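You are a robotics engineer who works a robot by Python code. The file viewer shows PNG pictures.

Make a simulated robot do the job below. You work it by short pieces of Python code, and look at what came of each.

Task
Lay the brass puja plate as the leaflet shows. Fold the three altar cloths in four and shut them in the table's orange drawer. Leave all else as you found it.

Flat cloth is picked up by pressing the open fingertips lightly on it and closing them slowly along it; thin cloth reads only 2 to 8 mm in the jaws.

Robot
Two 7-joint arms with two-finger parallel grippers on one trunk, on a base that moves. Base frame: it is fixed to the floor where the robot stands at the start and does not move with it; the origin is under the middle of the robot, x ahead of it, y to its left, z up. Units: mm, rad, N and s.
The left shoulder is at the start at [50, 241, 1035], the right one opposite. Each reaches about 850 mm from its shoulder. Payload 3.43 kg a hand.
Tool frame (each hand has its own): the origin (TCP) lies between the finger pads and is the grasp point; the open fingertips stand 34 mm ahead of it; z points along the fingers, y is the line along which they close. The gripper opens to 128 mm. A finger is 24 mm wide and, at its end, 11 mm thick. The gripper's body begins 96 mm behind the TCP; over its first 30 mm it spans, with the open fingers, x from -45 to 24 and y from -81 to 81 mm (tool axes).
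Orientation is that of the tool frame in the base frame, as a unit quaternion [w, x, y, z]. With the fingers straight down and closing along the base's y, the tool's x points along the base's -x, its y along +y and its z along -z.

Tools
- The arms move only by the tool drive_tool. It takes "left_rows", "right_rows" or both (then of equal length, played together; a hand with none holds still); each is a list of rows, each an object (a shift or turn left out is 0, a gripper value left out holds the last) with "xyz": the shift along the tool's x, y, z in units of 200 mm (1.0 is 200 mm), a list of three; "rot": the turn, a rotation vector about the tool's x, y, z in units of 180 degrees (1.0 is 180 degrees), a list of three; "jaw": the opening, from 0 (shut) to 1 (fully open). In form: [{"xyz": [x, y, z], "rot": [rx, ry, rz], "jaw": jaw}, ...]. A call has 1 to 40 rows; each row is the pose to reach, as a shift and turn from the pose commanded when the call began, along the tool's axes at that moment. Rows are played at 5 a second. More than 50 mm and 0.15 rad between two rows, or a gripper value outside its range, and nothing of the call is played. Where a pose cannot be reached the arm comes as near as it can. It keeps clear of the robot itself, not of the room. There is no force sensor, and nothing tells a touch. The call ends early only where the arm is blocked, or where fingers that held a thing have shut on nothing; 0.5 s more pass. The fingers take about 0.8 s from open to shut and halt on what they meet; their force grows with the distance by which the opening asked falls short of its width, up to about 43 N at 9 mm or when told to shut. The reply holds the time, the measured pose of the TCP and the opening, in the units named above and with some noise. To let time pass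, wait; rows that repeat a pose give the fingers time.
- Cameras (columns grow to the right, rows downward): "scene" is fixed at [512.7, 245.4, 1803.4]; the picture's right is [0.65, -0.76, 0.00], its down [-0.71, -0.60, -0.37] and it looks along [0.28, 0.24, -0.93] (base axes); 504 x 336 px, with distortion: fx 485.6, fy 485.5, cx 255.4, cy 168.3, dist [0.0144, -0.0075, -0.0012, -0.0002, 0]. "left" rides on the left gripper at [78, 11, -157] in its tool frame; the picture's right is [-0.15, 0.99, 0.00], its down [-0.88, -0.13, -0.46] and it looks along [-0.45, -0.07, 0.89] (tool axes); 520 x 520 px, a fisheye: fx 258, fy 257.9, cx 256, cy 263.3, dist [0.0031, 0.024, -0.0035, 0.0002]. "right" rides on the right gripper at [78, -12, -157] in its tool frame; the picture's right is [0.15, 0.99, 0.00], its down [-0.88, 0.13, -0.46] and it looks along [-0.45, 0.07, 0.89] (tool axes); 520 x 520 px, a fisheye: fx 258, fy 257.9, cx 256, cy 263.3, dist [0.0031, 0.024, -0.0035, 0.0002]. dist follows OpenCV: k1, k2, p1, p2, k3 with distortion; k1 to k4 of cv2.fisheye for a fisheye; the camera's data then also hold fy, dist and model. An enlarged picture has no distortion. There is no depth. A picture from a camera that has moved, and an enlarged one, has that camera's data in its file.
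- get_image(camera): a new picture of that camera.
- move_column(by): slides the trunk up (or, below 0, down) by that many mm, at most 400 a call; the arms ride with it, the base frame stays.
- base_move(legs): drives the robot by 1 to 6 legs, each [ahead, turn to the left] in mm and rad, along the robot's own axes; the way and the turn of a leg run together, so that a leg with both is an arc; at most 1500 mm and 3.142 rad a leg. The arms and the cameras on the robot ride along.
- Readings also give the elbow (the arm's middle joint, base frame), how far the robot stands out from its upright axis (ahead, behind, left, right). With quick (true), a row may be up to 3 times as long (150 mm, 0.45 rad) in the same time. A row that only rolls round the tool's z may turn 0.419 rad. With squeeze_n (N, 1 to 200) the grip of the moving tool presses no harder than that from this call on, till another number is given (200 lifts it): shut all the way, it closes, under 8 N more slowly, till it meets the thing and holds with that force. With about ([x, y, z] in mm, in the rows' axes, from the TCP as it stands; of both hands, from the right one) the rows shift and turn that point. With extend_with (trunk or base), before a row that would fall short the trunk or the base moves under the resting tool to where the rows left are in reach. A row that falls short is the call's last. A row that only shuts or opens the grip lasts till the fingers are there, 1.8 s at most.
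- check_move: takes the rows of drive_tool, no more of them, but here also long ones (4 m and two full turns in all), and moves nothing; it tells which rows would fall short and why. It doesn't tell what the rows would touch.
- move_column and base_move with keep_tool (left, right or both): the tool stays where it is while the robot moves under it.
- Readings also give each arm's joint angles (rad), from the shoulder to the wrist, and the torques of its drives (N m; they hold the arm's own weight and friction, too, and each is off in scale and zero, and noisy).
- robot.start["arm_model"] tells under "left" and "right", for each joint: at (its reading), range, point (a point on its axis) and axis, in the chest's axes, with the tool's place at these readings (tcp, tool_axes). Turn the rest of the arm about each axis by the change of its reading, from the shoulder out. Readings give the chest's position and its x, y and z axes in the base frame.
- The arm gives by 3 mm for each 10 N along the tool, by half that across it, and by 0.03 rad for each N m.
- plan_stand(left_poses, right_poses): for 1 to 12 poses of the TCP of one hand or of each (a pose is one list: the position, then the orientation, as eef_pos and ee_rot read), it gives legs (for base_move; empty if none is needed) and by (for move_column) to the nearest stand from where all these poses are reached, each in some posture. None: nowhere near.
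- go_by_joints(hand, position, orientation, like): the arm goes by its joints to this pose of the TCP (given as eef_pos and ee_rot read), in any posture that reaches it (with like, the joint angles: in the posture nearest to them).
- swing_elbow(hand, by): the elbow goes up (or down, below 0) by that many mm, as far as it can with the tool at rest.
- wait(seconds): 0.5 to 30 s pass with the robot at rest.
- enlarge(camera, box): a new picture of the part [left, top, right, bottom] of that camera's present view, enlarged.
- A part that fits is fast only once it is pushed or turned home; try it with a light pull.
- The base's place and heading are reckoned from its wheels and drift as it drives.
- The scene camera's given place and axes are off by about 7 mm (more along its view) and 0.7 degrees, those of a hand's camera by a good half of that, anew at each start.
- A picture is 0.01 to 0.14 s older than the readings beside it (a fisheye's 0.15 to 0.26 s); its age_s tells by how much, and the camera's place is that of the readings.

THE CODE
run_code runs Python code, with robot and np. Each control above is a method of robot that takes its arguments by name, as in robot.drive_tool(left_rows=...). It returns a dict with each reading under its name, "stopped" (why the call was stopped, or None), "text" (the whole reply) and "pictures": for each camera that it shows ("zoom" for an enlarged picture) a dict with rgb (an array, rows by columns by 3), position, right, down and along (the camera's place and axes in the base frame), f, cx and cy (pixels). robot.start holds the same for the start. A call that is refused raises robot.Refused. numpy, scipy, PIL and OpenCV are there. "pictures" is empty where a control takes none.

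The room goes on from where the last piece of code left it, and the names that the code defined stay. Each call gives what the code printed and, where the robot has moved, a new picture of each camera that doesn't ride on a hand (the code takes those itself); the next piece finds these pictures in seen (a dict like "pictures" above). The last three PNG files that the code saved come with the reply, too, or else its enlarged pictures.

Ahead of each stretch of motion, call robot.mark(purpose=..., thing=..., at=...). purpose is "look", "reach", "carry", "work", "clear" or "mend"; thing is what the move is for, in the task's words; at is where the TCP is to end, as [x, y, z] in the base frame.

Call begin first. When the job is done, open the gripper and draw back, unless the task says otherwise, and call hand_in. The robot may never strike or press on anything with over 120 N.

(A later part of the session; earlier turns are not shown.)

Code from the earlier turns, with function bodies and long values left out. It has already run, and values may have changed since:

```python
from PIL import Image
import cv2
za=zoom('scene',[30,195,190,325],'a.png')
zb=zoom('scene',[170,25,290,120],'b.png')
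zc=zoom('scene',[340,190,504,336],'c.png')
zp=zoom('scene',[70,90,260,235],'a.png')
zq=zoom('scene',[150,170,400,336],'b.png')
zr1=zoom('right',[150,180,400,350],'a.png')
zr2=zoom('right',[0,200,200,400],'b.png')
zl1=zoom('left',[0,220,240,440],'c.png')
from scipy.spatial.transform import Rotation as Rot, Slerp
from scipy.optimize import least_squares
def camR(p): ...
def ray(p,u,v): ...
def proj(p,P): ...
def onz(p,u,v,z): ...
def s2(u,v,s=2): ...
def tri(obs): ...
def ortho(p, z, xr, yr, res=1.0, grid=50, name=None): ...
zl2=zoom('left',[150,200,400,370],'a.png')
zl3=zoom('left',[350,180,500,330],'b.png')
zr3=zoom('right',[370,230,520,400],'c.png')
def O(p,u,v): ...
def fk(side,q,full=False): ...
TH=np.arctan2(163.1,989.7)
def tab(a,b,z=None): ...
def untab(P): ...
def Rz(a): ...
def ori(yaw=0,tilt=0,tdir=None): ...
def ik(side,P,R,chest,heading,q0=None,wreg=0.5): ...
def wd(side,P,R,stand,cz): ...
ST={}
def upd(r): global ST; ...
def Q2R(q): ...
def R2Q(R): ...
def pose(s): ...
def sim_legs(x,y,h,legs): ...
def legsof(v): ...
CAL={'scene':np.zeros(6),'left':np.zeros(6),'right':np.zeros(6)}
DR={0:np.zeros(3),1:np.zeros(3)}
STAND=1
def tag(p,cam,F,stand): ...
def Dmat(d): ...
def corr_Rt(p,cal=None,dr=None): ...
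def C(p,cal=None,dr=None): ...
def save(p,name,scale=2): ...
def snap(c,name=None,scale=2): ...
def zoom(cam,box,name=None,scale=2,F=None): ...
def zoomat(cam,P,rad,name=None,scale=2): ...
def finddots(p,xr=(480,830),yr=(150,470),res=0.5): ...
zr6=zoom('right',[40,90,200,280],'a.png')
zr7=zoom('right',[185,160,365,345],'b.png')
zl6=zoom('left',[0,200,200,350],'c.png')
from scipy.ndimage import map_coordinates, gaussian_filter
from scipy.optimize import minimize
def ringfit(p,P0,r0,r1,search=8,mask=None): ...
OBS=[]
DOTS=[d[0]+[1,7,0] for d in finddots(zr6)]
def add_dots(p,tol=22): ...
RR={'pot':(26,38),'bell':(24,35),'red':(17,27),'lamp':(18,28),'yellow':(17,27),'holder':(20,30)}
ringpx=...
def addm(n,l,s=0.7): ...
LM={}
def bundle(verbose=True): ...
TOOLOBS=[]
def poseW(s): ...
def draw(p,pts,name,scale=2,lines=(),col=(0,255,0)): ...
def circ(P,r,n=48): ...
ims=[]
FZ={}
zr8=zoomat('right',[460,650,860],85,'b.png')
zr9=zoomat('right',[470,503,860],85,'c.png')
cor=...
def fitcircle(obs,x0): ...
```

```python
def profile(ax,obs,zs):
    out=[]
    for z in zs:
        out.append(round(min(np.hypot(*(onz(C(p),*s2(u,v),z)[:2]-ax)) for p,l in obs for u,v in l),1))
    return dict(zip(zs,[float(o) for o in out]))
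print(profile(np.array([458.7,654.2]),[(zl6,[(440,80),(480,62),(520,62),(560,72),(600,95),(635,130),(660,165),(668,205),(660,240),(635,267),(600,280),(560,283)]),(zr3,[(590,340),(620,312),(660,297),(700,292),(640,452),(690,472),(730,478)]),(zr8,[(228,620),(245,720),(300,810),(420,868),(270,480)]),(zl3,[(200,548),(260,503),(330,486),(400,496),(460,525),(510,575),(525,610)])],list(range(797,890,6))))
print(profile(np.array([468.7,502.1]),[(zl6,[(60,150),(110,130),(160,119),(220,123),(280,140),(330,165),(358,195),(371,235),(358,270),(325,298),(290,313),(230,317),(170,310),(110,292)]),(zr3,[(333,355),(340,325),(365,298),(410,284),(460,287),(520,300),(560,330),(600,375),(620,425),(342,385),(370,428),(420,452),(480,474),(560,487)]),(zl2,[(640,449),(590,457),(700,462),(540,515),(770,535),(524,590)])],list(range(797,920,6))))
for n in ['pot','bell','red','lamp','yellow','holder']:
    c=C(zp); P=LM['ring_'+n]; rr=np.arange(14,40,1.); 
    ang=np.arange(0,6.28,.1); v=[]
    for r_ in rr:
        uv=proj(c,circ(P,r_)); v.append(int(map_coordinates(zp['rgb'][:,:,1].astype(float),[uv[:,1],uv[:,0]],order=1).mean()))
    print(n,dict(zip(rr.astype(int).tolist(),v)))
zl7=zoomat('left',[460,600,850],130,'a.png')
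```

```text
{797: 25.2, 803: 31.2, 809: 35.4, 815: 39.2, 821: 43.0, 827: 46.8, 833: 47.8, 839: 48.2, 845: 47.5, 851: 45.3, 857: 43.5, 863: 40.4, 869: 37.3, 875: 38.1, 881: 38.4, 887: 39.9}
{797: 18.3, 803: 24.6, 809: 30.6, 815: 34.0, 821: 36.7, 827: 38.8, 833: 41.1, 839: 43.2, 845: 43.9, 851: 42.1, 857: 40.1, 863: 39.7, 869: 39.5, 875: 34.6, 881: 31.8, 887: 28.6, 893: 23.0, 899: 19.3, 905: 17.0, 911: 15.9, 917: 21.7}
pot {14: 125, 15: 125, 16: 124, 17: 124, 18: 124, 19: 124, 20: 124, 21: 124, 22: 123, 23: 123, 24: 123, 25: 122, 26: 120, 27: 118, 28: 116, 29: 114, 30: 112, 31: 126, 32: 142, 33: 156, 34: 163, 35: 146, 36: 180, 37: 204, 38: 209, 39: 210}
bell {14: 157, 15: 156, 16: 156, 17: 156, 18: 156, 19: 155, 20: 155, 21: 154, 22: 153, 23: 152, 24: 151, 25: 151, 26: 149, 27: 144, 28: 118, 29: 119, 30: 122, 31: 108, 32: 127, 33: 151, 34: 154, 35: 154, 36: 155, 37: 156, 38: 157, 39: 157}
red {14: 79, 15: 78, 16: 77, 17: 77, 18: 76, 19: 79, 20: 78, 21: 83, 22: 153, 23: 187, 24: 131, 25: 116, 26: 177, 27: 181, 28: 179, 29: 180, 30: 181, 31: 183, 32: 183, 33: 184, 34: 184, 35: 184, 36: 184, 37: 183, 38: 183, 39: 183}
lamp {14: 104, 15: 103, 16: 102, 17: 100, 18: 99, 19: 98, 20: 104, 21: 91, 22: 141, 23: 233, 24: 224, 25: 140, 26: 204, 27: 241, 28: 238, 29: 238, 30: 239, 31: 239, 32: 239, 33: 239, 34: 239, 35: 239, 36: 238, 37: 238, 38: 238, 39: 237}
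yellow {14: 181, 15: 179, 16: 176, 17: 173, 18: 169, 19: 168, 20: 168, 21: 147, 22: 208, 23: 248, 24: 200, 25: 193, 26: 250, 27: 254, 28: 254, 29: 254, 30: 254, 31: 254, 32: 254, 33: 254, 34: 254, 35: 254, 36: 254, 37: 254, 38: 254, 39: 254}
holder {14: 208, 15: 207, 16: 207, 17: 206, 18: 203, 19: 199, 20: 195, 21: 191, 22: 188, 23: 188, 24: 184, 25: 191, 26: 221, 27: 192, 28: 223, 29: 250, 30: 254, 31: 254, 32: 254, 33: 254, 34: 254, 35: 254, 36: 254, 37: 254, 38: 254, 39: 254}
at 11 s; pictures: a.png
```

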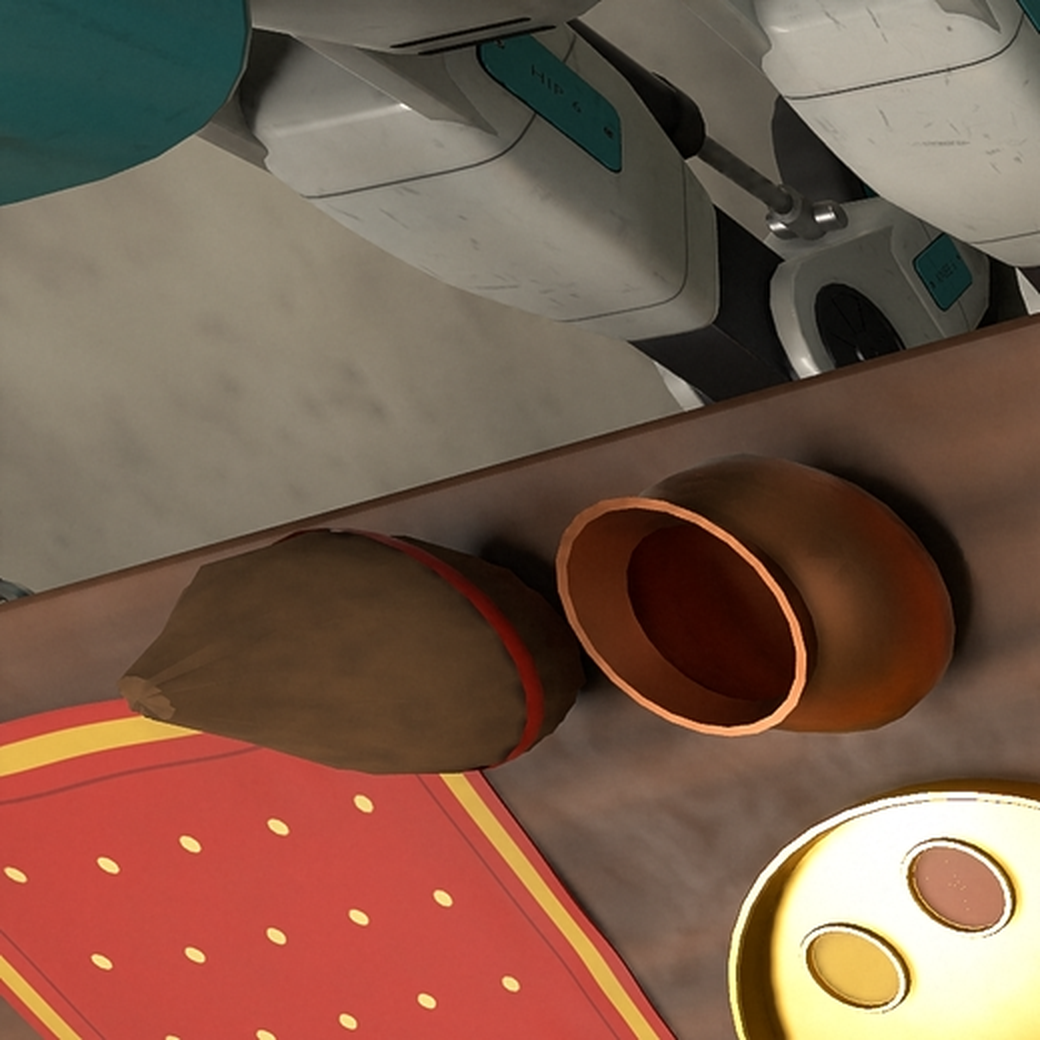

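```python
ZT=797.
CMD={}; JAW={'left':1.0,'right':1.0}
def rebase(s): CMD[s]=poseW(s)
def W(P=None,R=None,jaw=None,v=200,blend=40,w=0.62,hold=0):
    """jaw in mm; v mm/s; w rad/s"""
    return dict(P=None if P is None else np.array(P,float),R=R,jaw=None if jaw is None else min(1.,max(0.,jaw/128.)),v=v,blend=blend,w=w,hold=hold)
def plan(s,wps,acc=500.,start=None):
    P0,R0=start or CMD[s]; pts=[dict(P=P0,R=R0,jaw=JAW[s],blend=0,v=0,w=1,hold=0)]
    for w in wps:
        w=dict(w)
        for k in('P','R','jaw'):
            if w[k] is None: w[k]=pts[-1][k]
        pts.append(w)
    out=[]; seg=[pts[0]]
    for i,w in enumerate(pts[1:]):
        seg.append(w)
        if w['blend']==0 or w['hold'] or i==len(pts)-2:
            out+=_seg(seg,acc); out+=[out[-1]]*w['hold']; seg=[w]
    return out
def _seg(pts,acc):
    n=len(pts)-1
    L=[max(np.linalg.norm(pts[i+1]['P']-pts[i]['P']),pts[i+1]['v']/pts[i+1]['w']*Rot.from_matrix(pts[i+1]['R']@pts[i]['R'].T).magnitude(),1e-3) for i in range(n)]
    def lin(i,t):
        a,b=pts[i],pts[i+1]
        return a['P']+(b['P']-a['P'])*t, Rot.from_rotvec(Rot.from_matrix(b['R']@a['R'].T).as_rotvec()*t).as_matrix()@a['R'], a['jaw']+(b['jaw']-a['jaw'])*t
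    def mix(A,B,t): return A[0]+(B[0]-A[0])*t, Rot.from_rotvec(Rot.from_matrix(B[1]@A[1].T).as_rotvec()*t).as_matrix()@A[1], A[2]+(B[2]-A[2])*t
    bl=[0]+[min(pts[i]['blend'],L[i-1]*.5,L[i]*.5) for i in range(1,n)]+[0]
    S=[];V=[];Wl=[]
    for i in range(n):
        t0,t1=bl[i]/L[i],1-bl[i+1]/L[i]
        for t in np.linspace(t0,t1,max(2,int((t1-t0)*L[i]/3)+2)): S.append(lin(i,t));V.append(pts[i+1]['v']);Wl.append(pts[i+1]['w'])
        if i<n-1 and bl[i+1]>0:
            A=lin(i,t1);M=lin(i,1);B=lin(i+1,bl[i+1]/L[i+1])
            for t in np.linspace(0,1,max(3,int(2*bl[i+1]/3)))[1:-1]:
                S.append(mix(mix(A,M,t),mix(M,B,t),t)); V.append(pts[i+1]['v']*(1-t)+pts[i+2]['v']*t); Wl.append(pts[i+1]['w'])
    V=np.array(V,float); N=len(S)
    ds=np.array([max(np.linalg.norm(S[k+1][0]-S[k][0]),V[k]/Wl[k]*Rot.from_matrix(S[k+1][1]@S[k][1].T).magnitude(),1e-6) for k in range(N-1)])
    v=V.copy(); v[0]=min(v[0],40); v[-1]=min(v[-1],25)
    for k in range(1,N): v[k]=min(v[k],np.sqrt(v[k-1]**2+2*acc*ds[k-1]))
    for k in range(N-2,-1,-1): v[k]=min(v[k],np.sqrt(v[k+1]**2+2*acc*ds[k]))
    T=np.r_[0,np.cumsum(ds/((v[:-1]+v[1:])/2))]; m=max(1,int(np.ceil(T[-1]/0.2-1e-3))); out=[]
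    for t in np.linspace(0,T[-1],m+1)[1:]:
        k=min(np.searchsorted(T,t,side='right')-1,N-2); out.append(mix(S[k],S[k+1],min(1,(t-T[k])/max(T[k+1]-T[k],1e-12))))
    return out
def torows(s,traj,start=None):
    P0,R0=start or CMD[s]
    return [dict(xyz=(R0.T@(P-P0)/200).tolist(),rot=(Rot.from_matrix(R0.T@R).as_rotvec()/np.pi).tolist(),jaw=float(np.clip(j,0,1))) for P,R,j in traj]
def show(sides=('left','right')):
    for s in sides:
        P,R=poseW(s); e=CMD[s][0]-P
        print(s,'tab',untab(P).round(1),'err',e.round(1),'rot err',round(Rot.from_matrix(CMD[s][1]@R.T).magnitude(),4),'open',ST[s+'_opening'],'q',np.round(ST[s+'_joint angles'],2).tolist(),'elb',untab(ST[s+'_elbow']).round())
def run(trs,check=False,**kw):
    n=max(len(t) for t in trs.values())
    trs={s:t+[t[-1]]*(n-len(t)) for s,t in trs.items()}
    if check:
        step=int(np.ceil(n/40)); idx=list(range(n-1,-1,-step))[::-1]
        r=robot.check_move(**{s+'_rows':torows(s,[t[i] for i in idx]) for s,t in trs.items()}); print(n,'rows;',r['text']); return r
    for i in range(0,n,40):
        r=upd(robot.drive_tool(**{s+'_rows':torows(s,t[i:i+40]) for s,t in trs.items()},**kw))
        for s,t in trs.items():
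            last=t[i:i+40][-1]; CMD[s]=(last[0],last[1]); JAW[s]=last[2]
        extra=[l for l in r['text'].split('\n') if not l.startswith(('t:','left_','right_','trunk travel','robot x','stands out','chest'))]
        if r['stopped'] or extra: print('STOPPED:',r['stopped'],extra)
        if r['stopped']: break
    print('t',ST['t'],n,'rows'); show(list(trs)); return r
def go(left=None,right=None,check=False,reb=True,acc=500.,**kw):
    trs={}
    for s,w in(('left',left),('right',right)):
        if w is not None:
            if reb or s not in CMD: rebase(s)
            trs[s]=plan(s,w,acc)
    return run(trs,check,**kw)
def grip(s,mm,n=1,**kw):
    return run({x:[(CMD[x][0],CMD[x][1],mm/128.)]*n for x in ([s] if isinstance(s,str) else s)},**kw)
def toR(P):
    Rd,td=Dmat(DR[STAND]); return Rd.T@(np.array(P,float)-td)
def mark(purpose,thing,P): robot.mark(purpose=purpose,thing=thing,at=[float(round(x,1)) for x in toR(P)])
POT=np.array([458.7,654.2]); COCO=np.array([468.7,502.1]); HOLD=LM['holdertop'][:2].copy()
wl=[W([POT[0]+10,POT[1]+30,1020],ori(0),blend=80),W([*POT,950],ori(0))]
wr=[W([HOLD[0]-20,HOLD[1]+60,1060],ori(20),blend=80),W([*HOLD,1000],ori(20),jaw=128)]
go(wl,wr,check=True)
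```

```text
16 rows; right hand would fall short: row 13, 14, 15, 16 (row 13: joint 7 at its end (1 is at the shoulder); short by 6.0 mm and 0.0 rad; another posture of the arm reaches the last pose; with extend_with the robot looks for a place from which the rows are in reach)
at 11 s; pictures: scene
```

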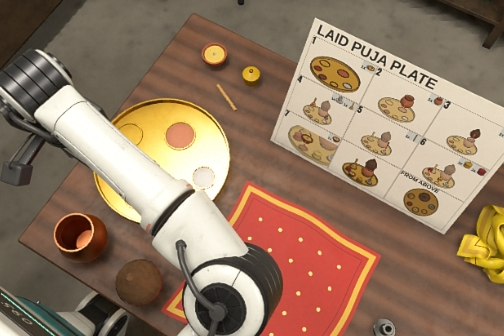

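```python
Rh=ori(-35,10)
wr=[W([HOLD[0]-40,HOLD[1]+90,1060],ori(-25,5),blend=80),W(np.r_[HOLD,850]-130*Rh[:,2],Rh)]
r=go(wl,wr,check=True)
if 'short' not in r['text']:
    mark('reach','pot',[*POT,853]); go(wl,wr)
    zl8=zoomat('left',[*POT,860],80,'a.png'); zl9=zoomat('left',LM['ring_lamp']+[30,0,0],150,'b.png'); R2=snap('right','c.png')
```

```text
16 rows; every row is in reach
STOPPED: None ["left joints allow a turn about the tool's z of: [4.712, -1.396]", "right joints allow a turn about the tool's z of: [5.061, -0.873]"]
t 14.6 16 rows
left tab [ 65.9 364.8 949.7] err [-0.3  0.1  0.3] rot err 0.0029 open 127.9 q [-0.79, 2.54, 1.0, 2.46, 1.96, -1.07, 1.64] elb [  78.  627. 1324.]
right tab [ 201.  -228.8  977.3] err [-0.8  0.4  0.7] rot err 0.0015 open 127.9 q [1.91, 1.37, -1.75, 1.83, -1.61, 1.61, -2.15] elb [-105. -305. 1169.]
at 15 s; pictures: scene, a.png, b.png, c.png
```

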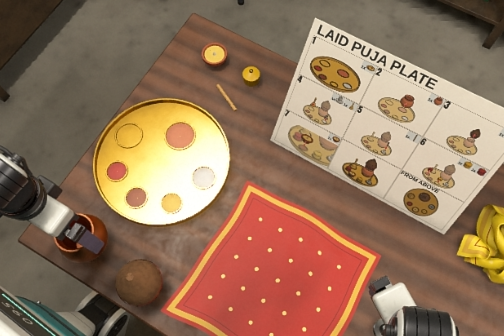

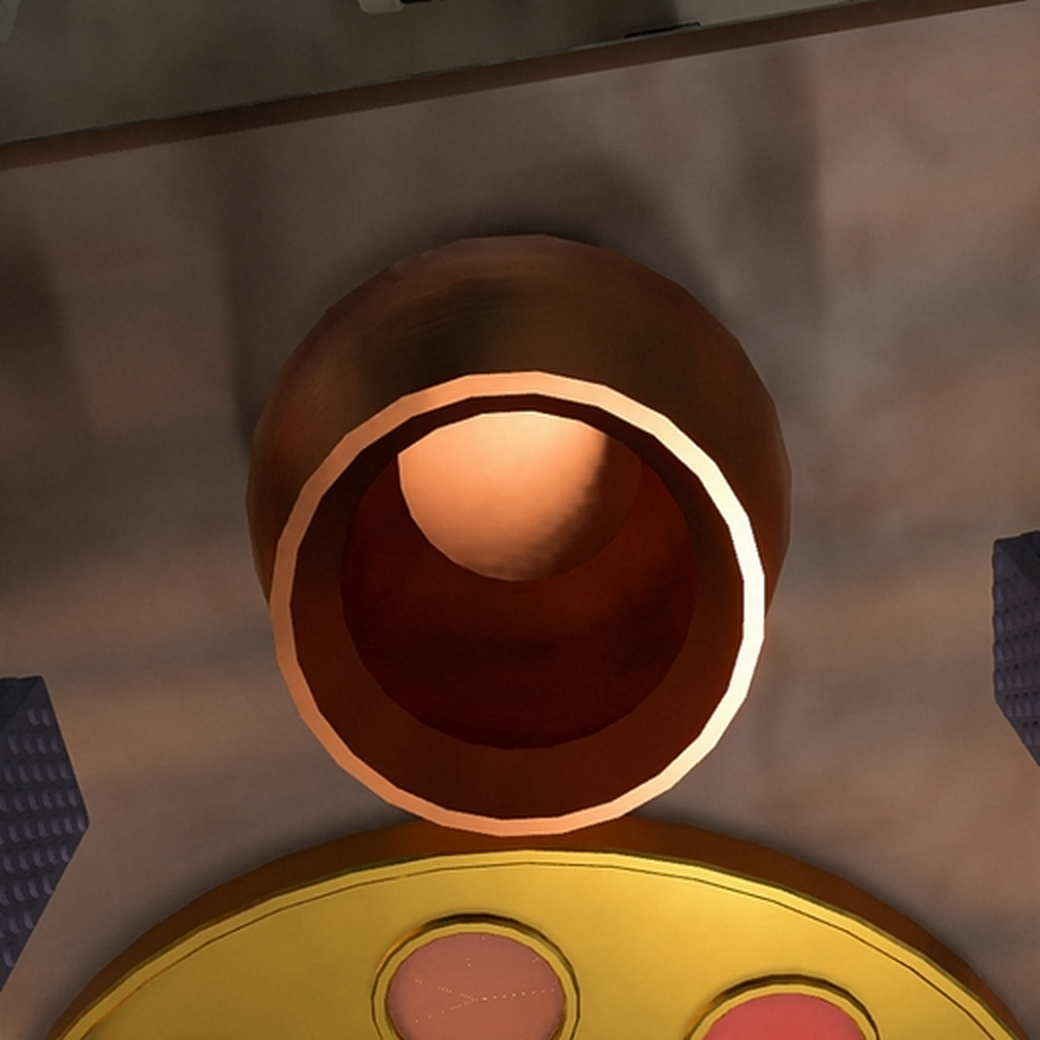

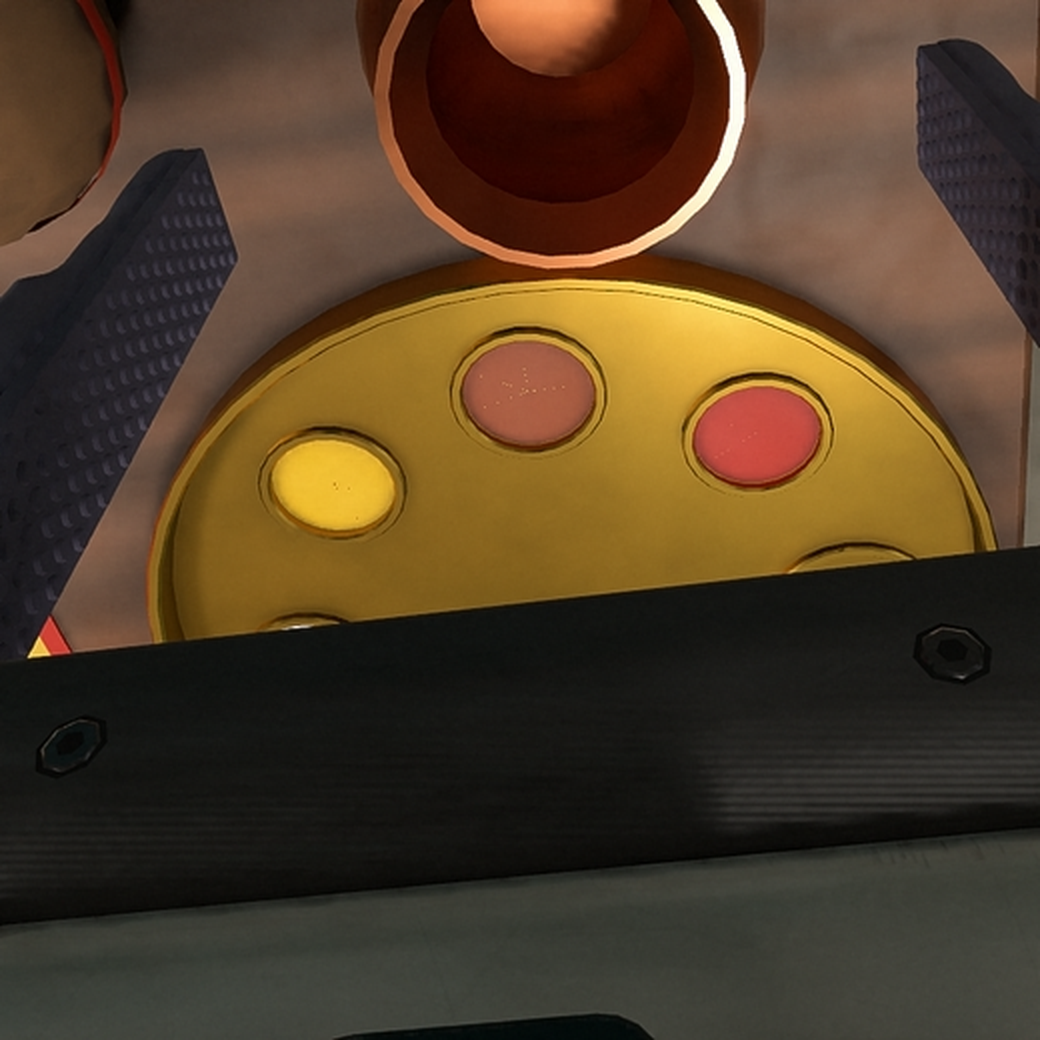

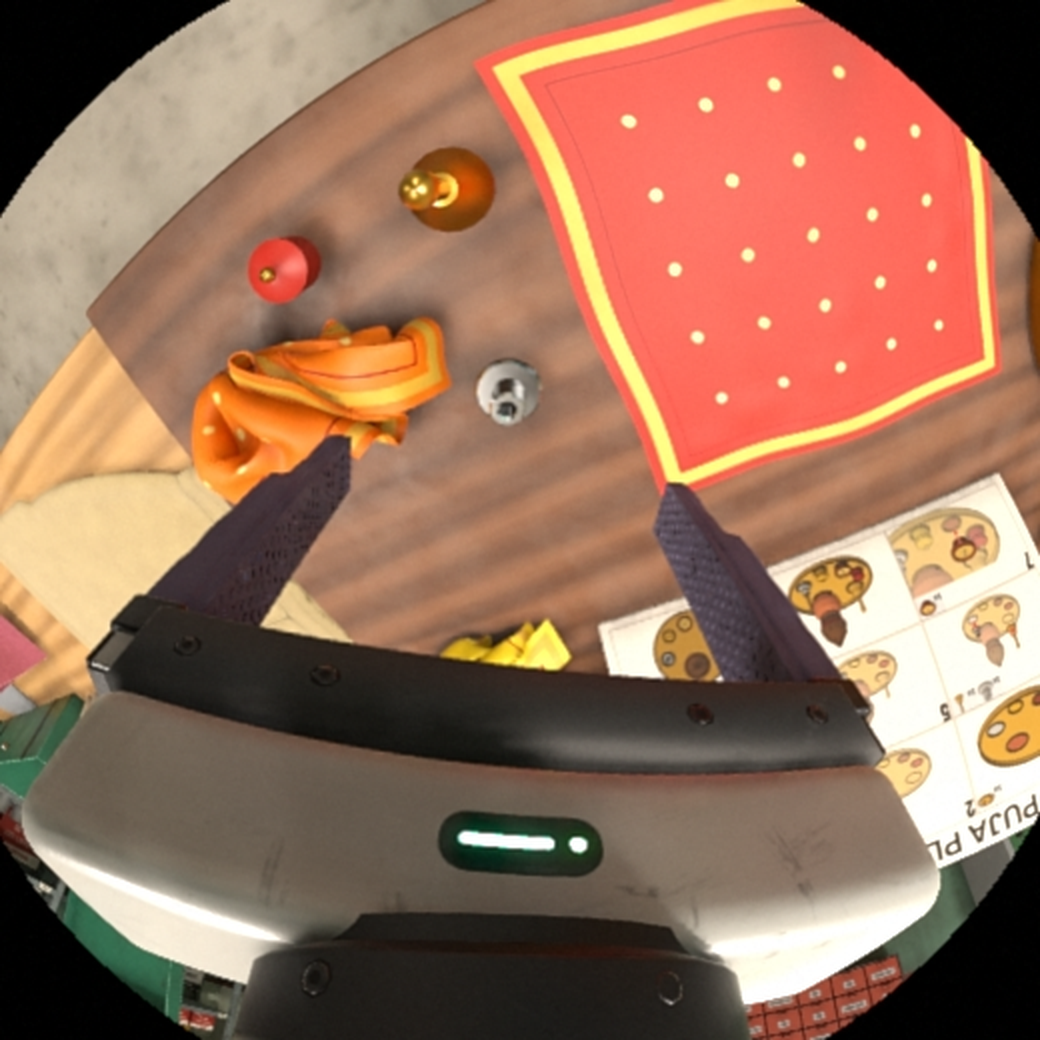

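```python
zr10=zoom('right',[230,0,505,275]); print(add_dots(zr10))
def add_ring(p,n,s=0.5,search=3):
    P,uv=ringfit(p,LM['ring_'+n],*RR[n],search=search); print(n,p['cam'],(P-LM['ring_'+n]).round(1)); OBS.append(('ring_'+n,p,uv,s))
for n in['red','lamp','yellow']: add_ring(zl9,n)
zl10=zoom('left',[20,190,200,370]); print(add_dots(zl10))
for p in [za,zr8,zl6,zl7,zl8]:
    P,uv=ringfit(p,np.r_[POT,886.7],33,40,search=3); print(p['cam'],P.round(1)); OBS.append(('mouth',p,uv,0.5))
bundle()
zr11=zoomat('right',[*HOLD,815],40,'a.png'); zr12=zoomat('right',tab(86,-213,850),55,'b.png'); zr13=zoomat('right',tab(77,-320,820),42,'c.png')
for n in LM:
    if not n.startswith('dot'): print(n,LM[n].round(1),untab(LM[n]).round(1))
```

```text
25
red left [ 1.  -0.9  0. ]
lamp left [ 1.9 -0.8  0. ]
yellow left [ 1.1 -0.7  0. ]
19
scene [458.4 653.9 886.7]
right [458.4 654.2 886.7]
left [459.1 652.7 886.7]
left [459.1 652.8 886.7]
left [460.9 653.4 886.7]
scene [ 1.2  0.5 -0.5 -9.1  1.2  5.4] +- [3.1 3.  1.3 2.9 3.  2.3]
left [ 0.4 -5.1 -1.  -2.4  0.2 -0. ] +- [0.5 0.5 1.  1.6 1.5 1.4]
right [ 1.3 -0.2  0.5 -0.3 -0.  -3.9] +- [0.5 0.5 1.  1.6 1.4 1.4]
drift {0: [0.0, 0.0, 0.0], 1: [-10.6, 4.9, 2.1]} zdot 796.5+-1.1 zring 801.0 rms 0.4
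big [('tc_r', 'right', 2.6), ('tc_r', 'left', 2.6), ('footL', 'right', 1.5), ('footL', 'left', 1.5)]
cc_fl [776.2 488.8 796.5] [352.  150.1 796.5]
cc_fr [828.5 167.4 796.8] [ 351.3 -175.6  796.8]
cc_nl [454.7 443.7 796.9] [ 27.5 157.9 796.9]
cc_nr [506.4 123.2 796.5] [  26.3 -166.8  796.5]
cocotop [468.9 503.2 916.4] [ 51.1 214.3 916.4]
footL [408.6 746.8   0. ] [ 31.2 464.4   0. ]
holdertop [710.5  80.8 830.4] [ 220.8 -241.9  830.4]
redknob [583.2 -21.3 836.8] [  78.6 -321.8  836.8]
ring_bell [686.1 763.9 801. ] [307.8 436.2 801. ]
ring_holder [719.  566.2 800.8] [308.1 235.7 800.8]
ring_lamp [591.7 647.1 801. ] [195.7 336.2 801. ]
ring_pot [759.8 674.8 800.9] [366.1 336.3 800.9]
ring_red [607.4 722.9 801.1] [223.5 408.5 801.1]
ring_yellow [631.4 580.2 800.9] [224.  263.8 800.9]
stickR [891.2 622.  799.3] [487.1 262.8 799.3]
tc_l [366.7 771.5 796.4] [ -6.1 495.6 796.4]
tc_r [ 533.2 -210.   792.7] [  -1.4 -499.9  792.7]
mouth [458.5 655.5 886.4] [ 65.7 366.2 886.4]
at 15 s; pictures: a.png, b.png, c.png
```

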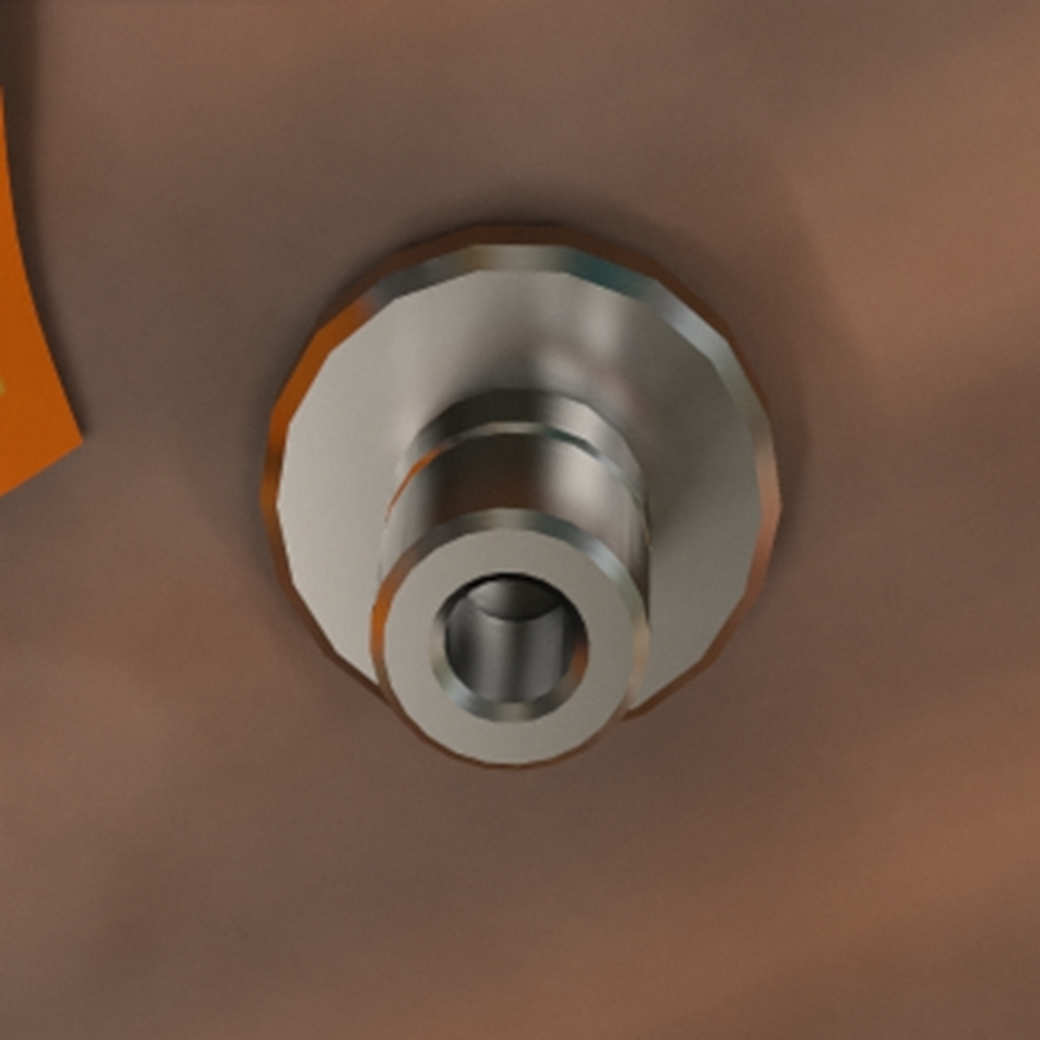

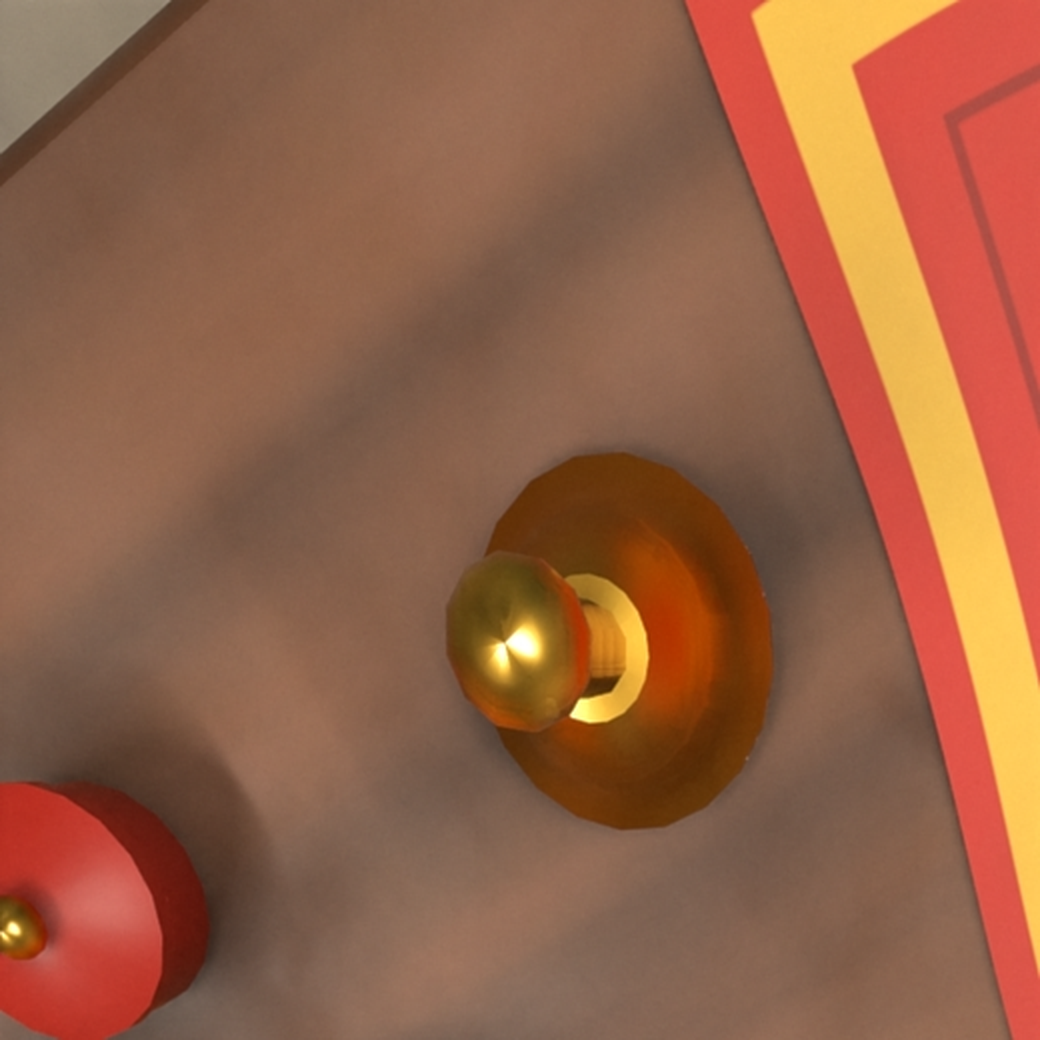

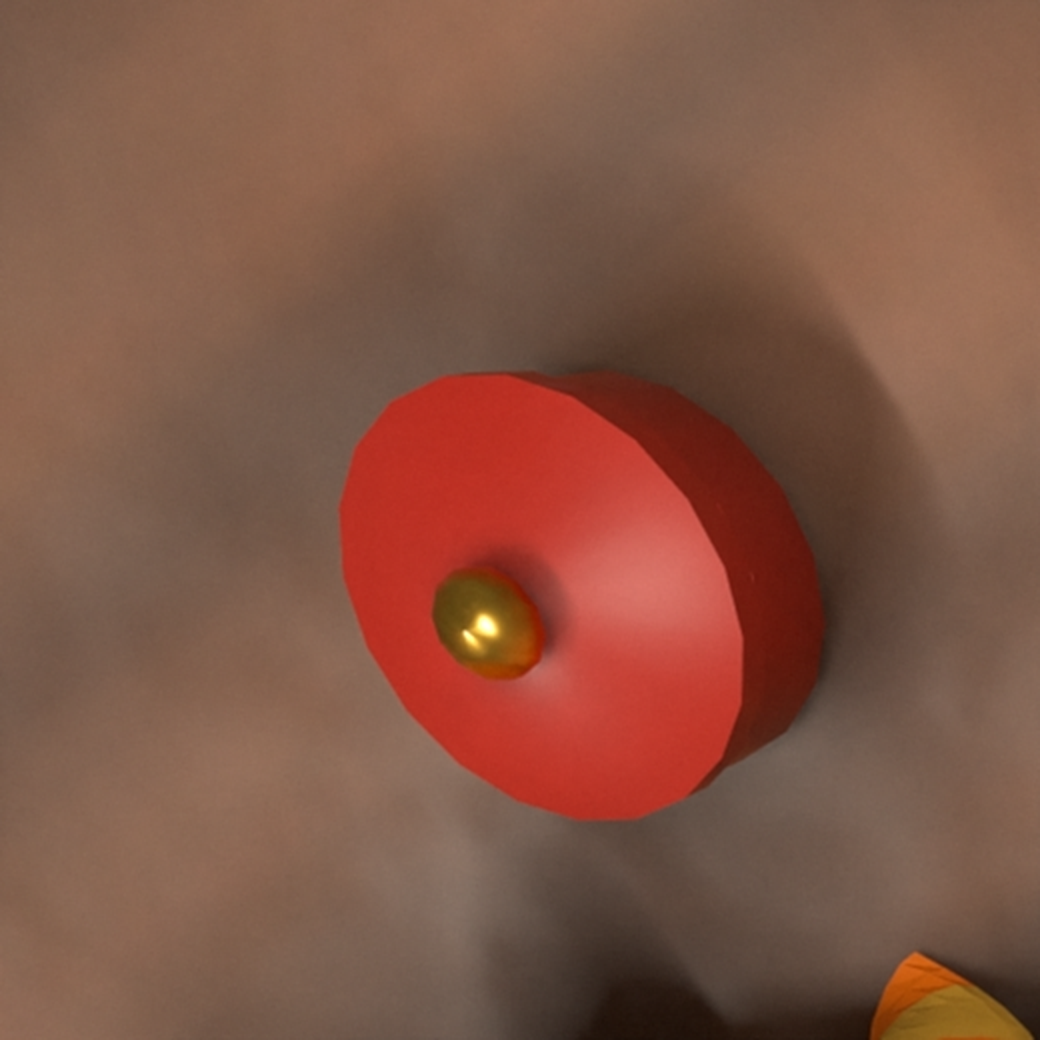

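```python
ZT=796.
_oldrun=run
def run(trs,check=False,**kw):
    n=max(len(t) for t in trs.values())
    trs={s:t+[t[-1]]*(n-len(t)) for s,t in trs.items()}
    if check:
        step=int(np.ceil(n/40)); idx=list(range(n-1,-1,-step))[::-1]
        r=robot.check_move(**{s+'_rows':torows(s,[t[i] for i in idx]) for s,t in trs.items()}); print(n,'rows;',r['text']); return r
    for i in range(0,n,40):
        r=upd(robot.drive_tool(**{s+'_rows':torows(s,t[i:i+40]) for s,t in trs.items()},**kw))
        for s,t in trs.items():
            last=t[i:i+40][-1]; CMD[s]=(last[0],last[1]); JAW[s]=last[2]
        extra=[l for l in r['text'].split('\n') if not l.startswith(('t:','left_','right_','trunk travel','robot x','stands out','chest','left joints allow','right joints allow'))]
        if r['stopped'] or extra: print('STOPPED:',r['stopped'],extra)
        if r['stopped']: break
    print('t',ST['t'],n,'rows'); show(list(trs)); return r
def ok(left=None,right=None,**kw):
    r=go(left,right,check=True,**kw); return 'short' not in r['text']
P,_=ringfit(zl8,LM['mouth'],33,40,search=3); print(P)
POT=(P[:2]+LM['mouth'][:2])/2; RP=LM['ring_pot'][:2]
R_=ori(0)
assert ok([W([*POT,852],R_,blend=0),W([*POT,900],R_),W([*RP,900],ori(-10)),W([*RP,856],ori(-10))])
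go([W([*POT,852],R_,v=150)])
grip('left',0,squeeze_n=25)
```

```text
[459.71902832 655.9220561  886.43846501]
15 rows; left hand would fall short: row 4, 10, 11, 12, 13, 14, 15 (row 4: joint 1, 2 at its end (1 is at the shoulder); short by 8.0 mm and 0.0 rad; another posture of the arm reaches the last pose; with extend_with the robot looks for a place from which the rows are in reach)
Traceback (most recent call last):
  File "code25", line 23, in <module>
    assert ok([W([*POT,852],R_,blend=0),W([*POT,900],R_),W([*RP,900],ori(-10)),W([*RP,856],ori(-10))])
           ~~^^^^^^^^^^^^^^^^^^^^^^^^^^^^^^^^^^^^^^^^^^^^^^^^^^^^^^^^^^^^^^^^^^^^^^^^^^^^^^^^^^^^^^^^^
AssertionError
at 15 s; pictures: scene
```

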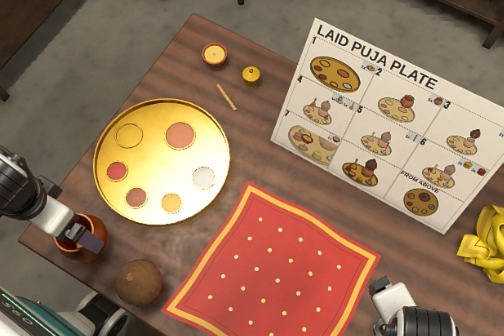

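```python
def chestW():
    Rd,td=Dmat(DR[STAND]); ax=np.array(ST['chest axes']); return Rd@np.array(ST['chest position'])+td, np.arctan2(ax[0,1],ax[0,0])+DR[STAND][2]
c,h=chestW(); print(untab(c),np.degrees(h-TH))
q0=np.array(ST['left_joint angles'])
def fkW(s,q):
    c,h=chestW(); P,R,pts=fk(s,q,True); return Rz(h)@P+c,Rz(h)@R,pts@Rz(h).T+c
for seed in ([1.6,0.6,-1.57,2.4,1.57,-1.57,1.6],[1.0,0.6,-1.1,2.4,1.2,-1.9,1.6],[2.1,0.6,-2.0,2.4,1.9,-1.1,1.6]):
    q1,e=ik('left',np.r_[POT,980],ori(0),c,h,np.array(seed)); print(q1.round(2),round(e,2))
    for t in np.linspace(0,1,7):
        P,R,pts=fkW('left',q0+(q1-q0)*t); print('  ',untab(P).round(),R[:,2].round(2),untab(pts[3]).round())
```

```text
[-206.03384004  249.44344456 1144.7       ] -3.89254537550421
[ 1.75  0.73 -1.43  2.43  1.85 -1.64  1.79] 0.0
   [ 65. 368. 949.] [-0.  0. -1.] [  67.  634. 1324.]
   [119. 470. 989.] [ 0.12  0.05 -0.99] [ -36.  716. 1327.]
   [120. 516. 998.] [ 0.18 -0.08 -0.98] [-107.  773. 1261.]
   [112. 491. 988.] [ 0.18 -0.3  -0.94] [-109.  795. 1168.]
   [100. 425. 986.] [ 0.08 -0.44 -0.9 ] [ -44.  780. 1106.]
   [ 76. 371. 987.] [-0.03 -0.35 -0.94] [  48.  732. 1113.]
   [ 66. 366. 980.] [ 0. -0. -1.] [ 112.  662. 1190.]
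[ 1.34  0.62 -1.03  2.43  1.76 -1.98  1.87] 0.0
   [ 65. 368. 949.] [-0.  0. -1.] [  67.  634. 1324.]
   [115. 471. 985.] [ 0.1   0.07 -0.99] [ -26.  719. 1317.]
   [111. 525. 990.] [ 0.11 -0.02 -0.99] [ -93.  775. 1249.]
   [ 97. 513. 974.] [ 0.09 -0.2  -0.98] [-100.  795. 1152.]
   [ 87. 458. 964.] [ 0.01 -0.33 -0.94] [ -45.  774. 1073.]
   [ 74. 399. 969.] [-0.07 -0.27 -0.96] [  46.  717. 1050.]
   [ 66. 366. 980.] [ 0. -0. -1.] [ 129.  634. 1094.]
[ 2.27  0.68 -1.94  2.43  2.01 -1.25  1.64] 0.0
   [ 65. 368. 949.] [-0.  0. -1.] [  67.  634. 1324.]
   [124. 469. 994.] [ 0.15  0.   -0.99] [ -52.  720. 1331.]
   [ 129.  497. 1009.] [ 0.26 -0.21 -0.94] [-125.  777. 1254.]
   [ 124.  445. 1012.] [ 0.26 -0.49 -0.83] [-108.  795. 1160.]
   [  99.  363. 1021.] [ 0.1  -0.62 -0.78] [ -24.  774. 1125.]
   [  60.  323. 1007.] [-0.05 -0.45 -0.89] [  59.  723. 1182.]
   [ 66. 366. 980.] [ 0. -0. -1.] [  69.  654. 1302.]
at 15 s; pictures: none, as the robot has not moved
```

```python
def by_joints(s,P,R,like):
    Rd,td=Dmat(DR[STAND])
    r=upd(robot.go_by_joints(hand=s,position=toR(P).tolist(),orientation=R2Q(Rd.T@R),like=[float(x) for x in like])); CMD[s]=(np.array(P,float),R); print(r['stopped'],ST['t']); show([s]); return r
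q1,e=ik('left',np.r_[POT,970],ori(0),c,h,np.array([1.6,0.6,-1.57,2.4,1.57,-1.57,1.6]))
by_joints('left',np.r_[POT,970],ori(0),q1)
print(ok([W([*POT,852],R_,blend=0),W([*POT,900],R_),W([*RP,900],ori(-10)),W([*RP,856],ori(-10))]))
zl11=zoomat('left',[*POT,860],80); print(ringfit(zl11,LM['mouth'],33,40,search=3)[0])
```

```text
None 19.7
left tab [ 66.4 366.2 970.2] err [-0.1  0.1 -0.2] rot err 0.0037 open 127.9 q [1.7, 0.73, -1.43, 2.44, 1.81, -1.64, 1.79] elb [ 125.  655. 1179.]
16 rows; every row is in reach
True
[459.10684502 656.6527433  886.43846501]
at 20 s; pictures: scene, 081_zoom.png
```

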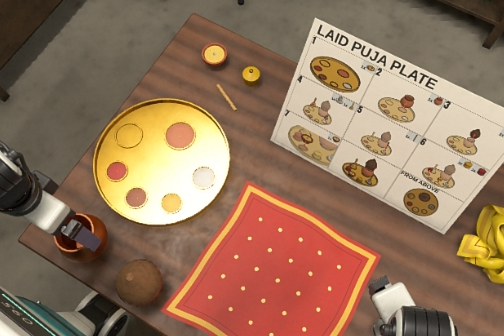

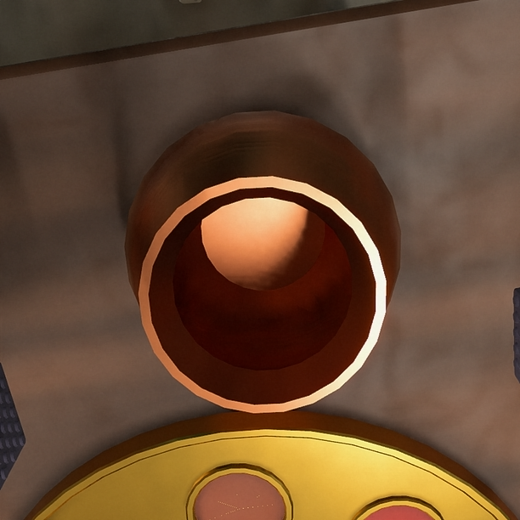

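```python
POT=np.array([459.0,656.0])
mark('reach','pot',[*POT,852])
go([W([*POT,852],R_,v=160)])
grip('left',0,squeeze_n=25)
zl12=zoomat('left',[*POT,870],75,'a.png',1); Pm=ringfit(zl12,LM['mouth'],33,40,search=4)[0]; P,R=poseW('left'); print(Pm,R.T@(Pm-P))
```

```text
t 21.1 5 rows
left tab [ 66.3 366.7 851.6] err [-0.1 -0.1  0.4] rot err 0.0042 open 127.9 q [1.45, 0.74, -1.7, 2.45, 1.35, -1.5, 1.79] elb [ 124.  656. 1112.]
t 23.0 1 rows
left tab [ 66.3 366.7 851.6] err [-0.1 -0.1  0.4] rot err 0.003 open 95.3 q [1.45, 0.74, -1.7, 2.45, 1.35, -1.5, 1.79] elb [ 124.  656. 1112.]
[460.22834565 656.03133888 886.43846501] [ -1.00339341  -0.34706728 -34.84012847]
at 23 s; pictures: scene, a.png
```

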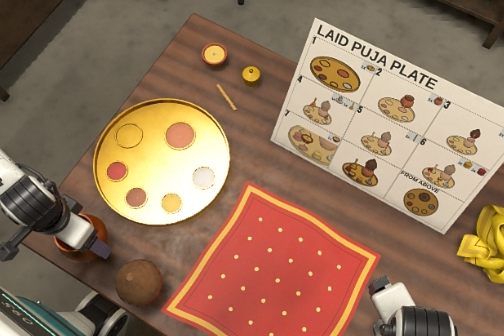

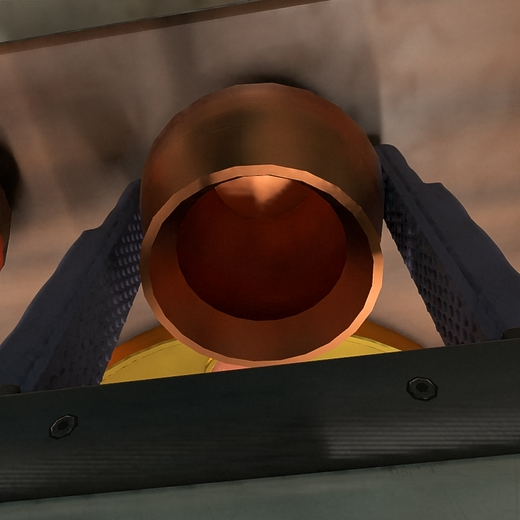

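```python
mark('carry','pot',[*RP,856])
R_=ori(-8)
go([W([*POT,905],ori(0),v=150,blend=30),W([*RP,900],R_,v=200,blend=30),W([*RP,868],R_,v=120)])
zl13=zoomat('left',[*RP,885],75,'a.png',1); P,R=poseW('left'); Pm=ringfit(zl13,P+R@[-1,0,-34.8],33,40,search=4)[0]; print(Pm,R.T@(Pm-P))
zl14=zoom('left',[100,40,400,340],'b.png')
for n in['red','lamp','yellow']: 
    print(n,(ringfit(zl14,LM['ring_'+n],*RR[n],search=3)[0]-LM['ring_'+n]).round(1))
zs=zoomat('scene',[*RP,820],70,'c.png')
```

```text
t 25.6 11 rows
left tab [365.9 337.4 869.2] err [ 0.3 -1.1 -1.2] rot err 0.0016 open 95.3 q [1.51, 0.36, -1.59, 1.18, 1.53, -1.51, 0.75] elb [ 173.  551. 1124.]
[760.49195468 675.55272232 904.        ] [ -1.00466801  -0.42532698 -34.8       ]
red [-2. -1.  0.]
lamp [-2.2 -1.4  0. ]
yellow [-1.7 -0.4  0. ]
at 26 s; pictures: scene, a.png, b.png, c.png
```

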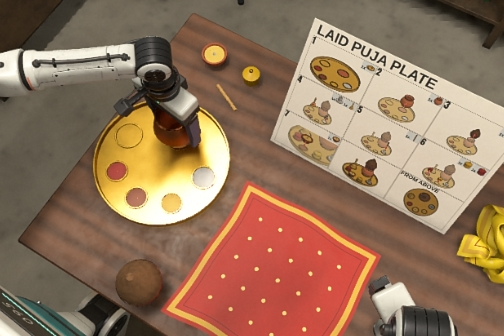

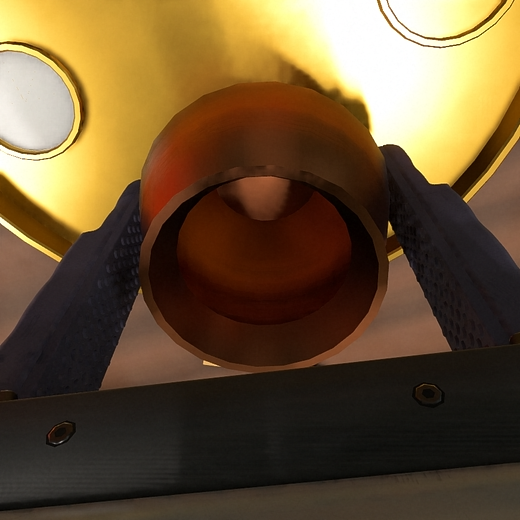

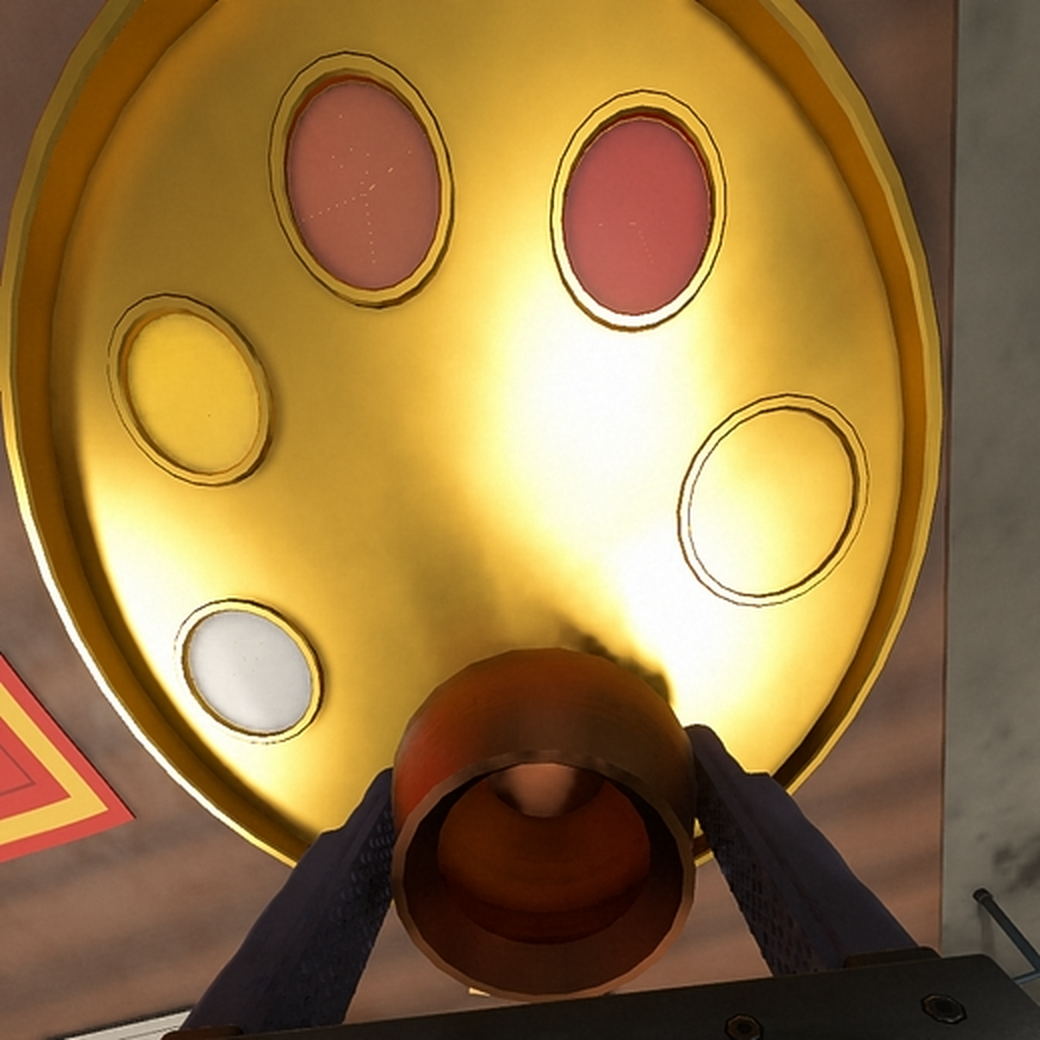

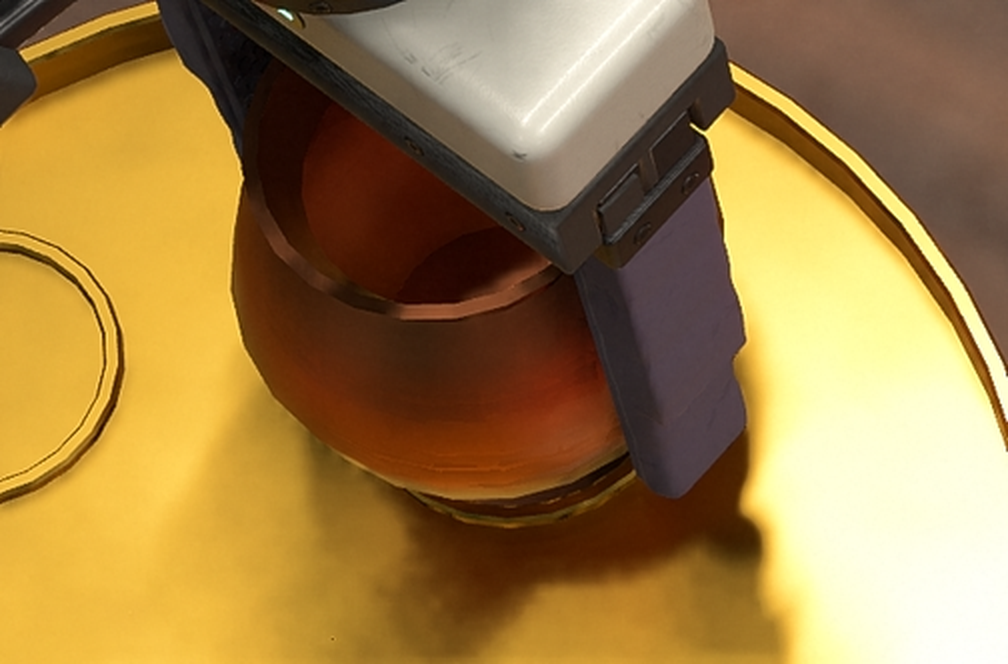

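```python
def plate_local(p,names,add=True):
    uvs=[]
    for n in names:
        P,uv=ringfit(p,LM['ring_'+n],*RR[n],search=3); uvs.append(uv)
        if add: OBS.append(('ring_'+n,p,uv,0.5))
    c=C(p); c0=np.mean([LM['ring_'+n] for n in RR],0)
    def T(x,P): return Rz(x[3]/1000)@(P-c0)+c0+x[:3]
    def f(x):
        out=[]
        for n,uv in zip(names,uvs):
            o,d=ray(c,*uv); v=T(x,LM['ring_'+n])-o; out+=list(v-d*(v@d))
        return np.r_[np.array(out)/0.3,x[2]/1.0,x[3]/4]
    s=least_squares(f,np.zeros(4)); print('plate shift',s.x.round(1),'res',np.abs(s.fun[:-2]*0.3).max().round(2))
    return {n:T(s.x,LM['ring_'+n]) for n in RR}
pl=plate_local(zl14,['red','lamp','yellow','bell','holder']); print(pl['pot'],LM['ring_pot'])
bundle(); print(LM['ring_pot'],LM['mouth'])
pl=plate_local(zl14,['red','lamp','yellow','bell','holder'],add=False); P,R=poseW('left'); print(pl['pot'],P,P+R@[-1,0,0])
```

```text
plate shift [-2.  -0.7 -0.2  2.5] res 0.52
[757.73397914 674.4289269  800.77058313] [759.7966311  674.84695029 800.94716464]
scene [ 1.3  0.4 -0.2 -9.8  1.1  5.9] +- [3.1 2.9 1.3 2.8 2.9 2.3]
left [ 0.6 -4.8 -0.9 -2.1 -0.5  0.4] +- [0.5 0.5 1.  1.5 1.4 1.3]
right [ 1.4 -0.2  0.2  0.4 -0.1 -3.7] +- [0.5 0.5 0.9 1.6 1.4 1.4]
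drift {0: [0.0, 0.0, 0.0], 1: [-10.3, 4.7, 1.8]} zdot 797.0+-1.1 zring 801.4 rms 0.39
big [('tc_r', 'right', 2.6), ('tc_r', 'left', 2.6), ('footL', 'right', 1.3), ('footL', 'left', 1.3)]
[759.25724991 674.2546861  801.42029457] [458.42698779 655.19505123 886.79355227]
plate shift [-1.  -0.4 -0.3  1.4] res 0.38
[758.19174933 674.01132199 801.16366914] [759.80280679 675.66149875 869.2       ] [760.80256856 675.68332504 869.2       ]
at 26 s; pictures: none, as the robot has not moved
```

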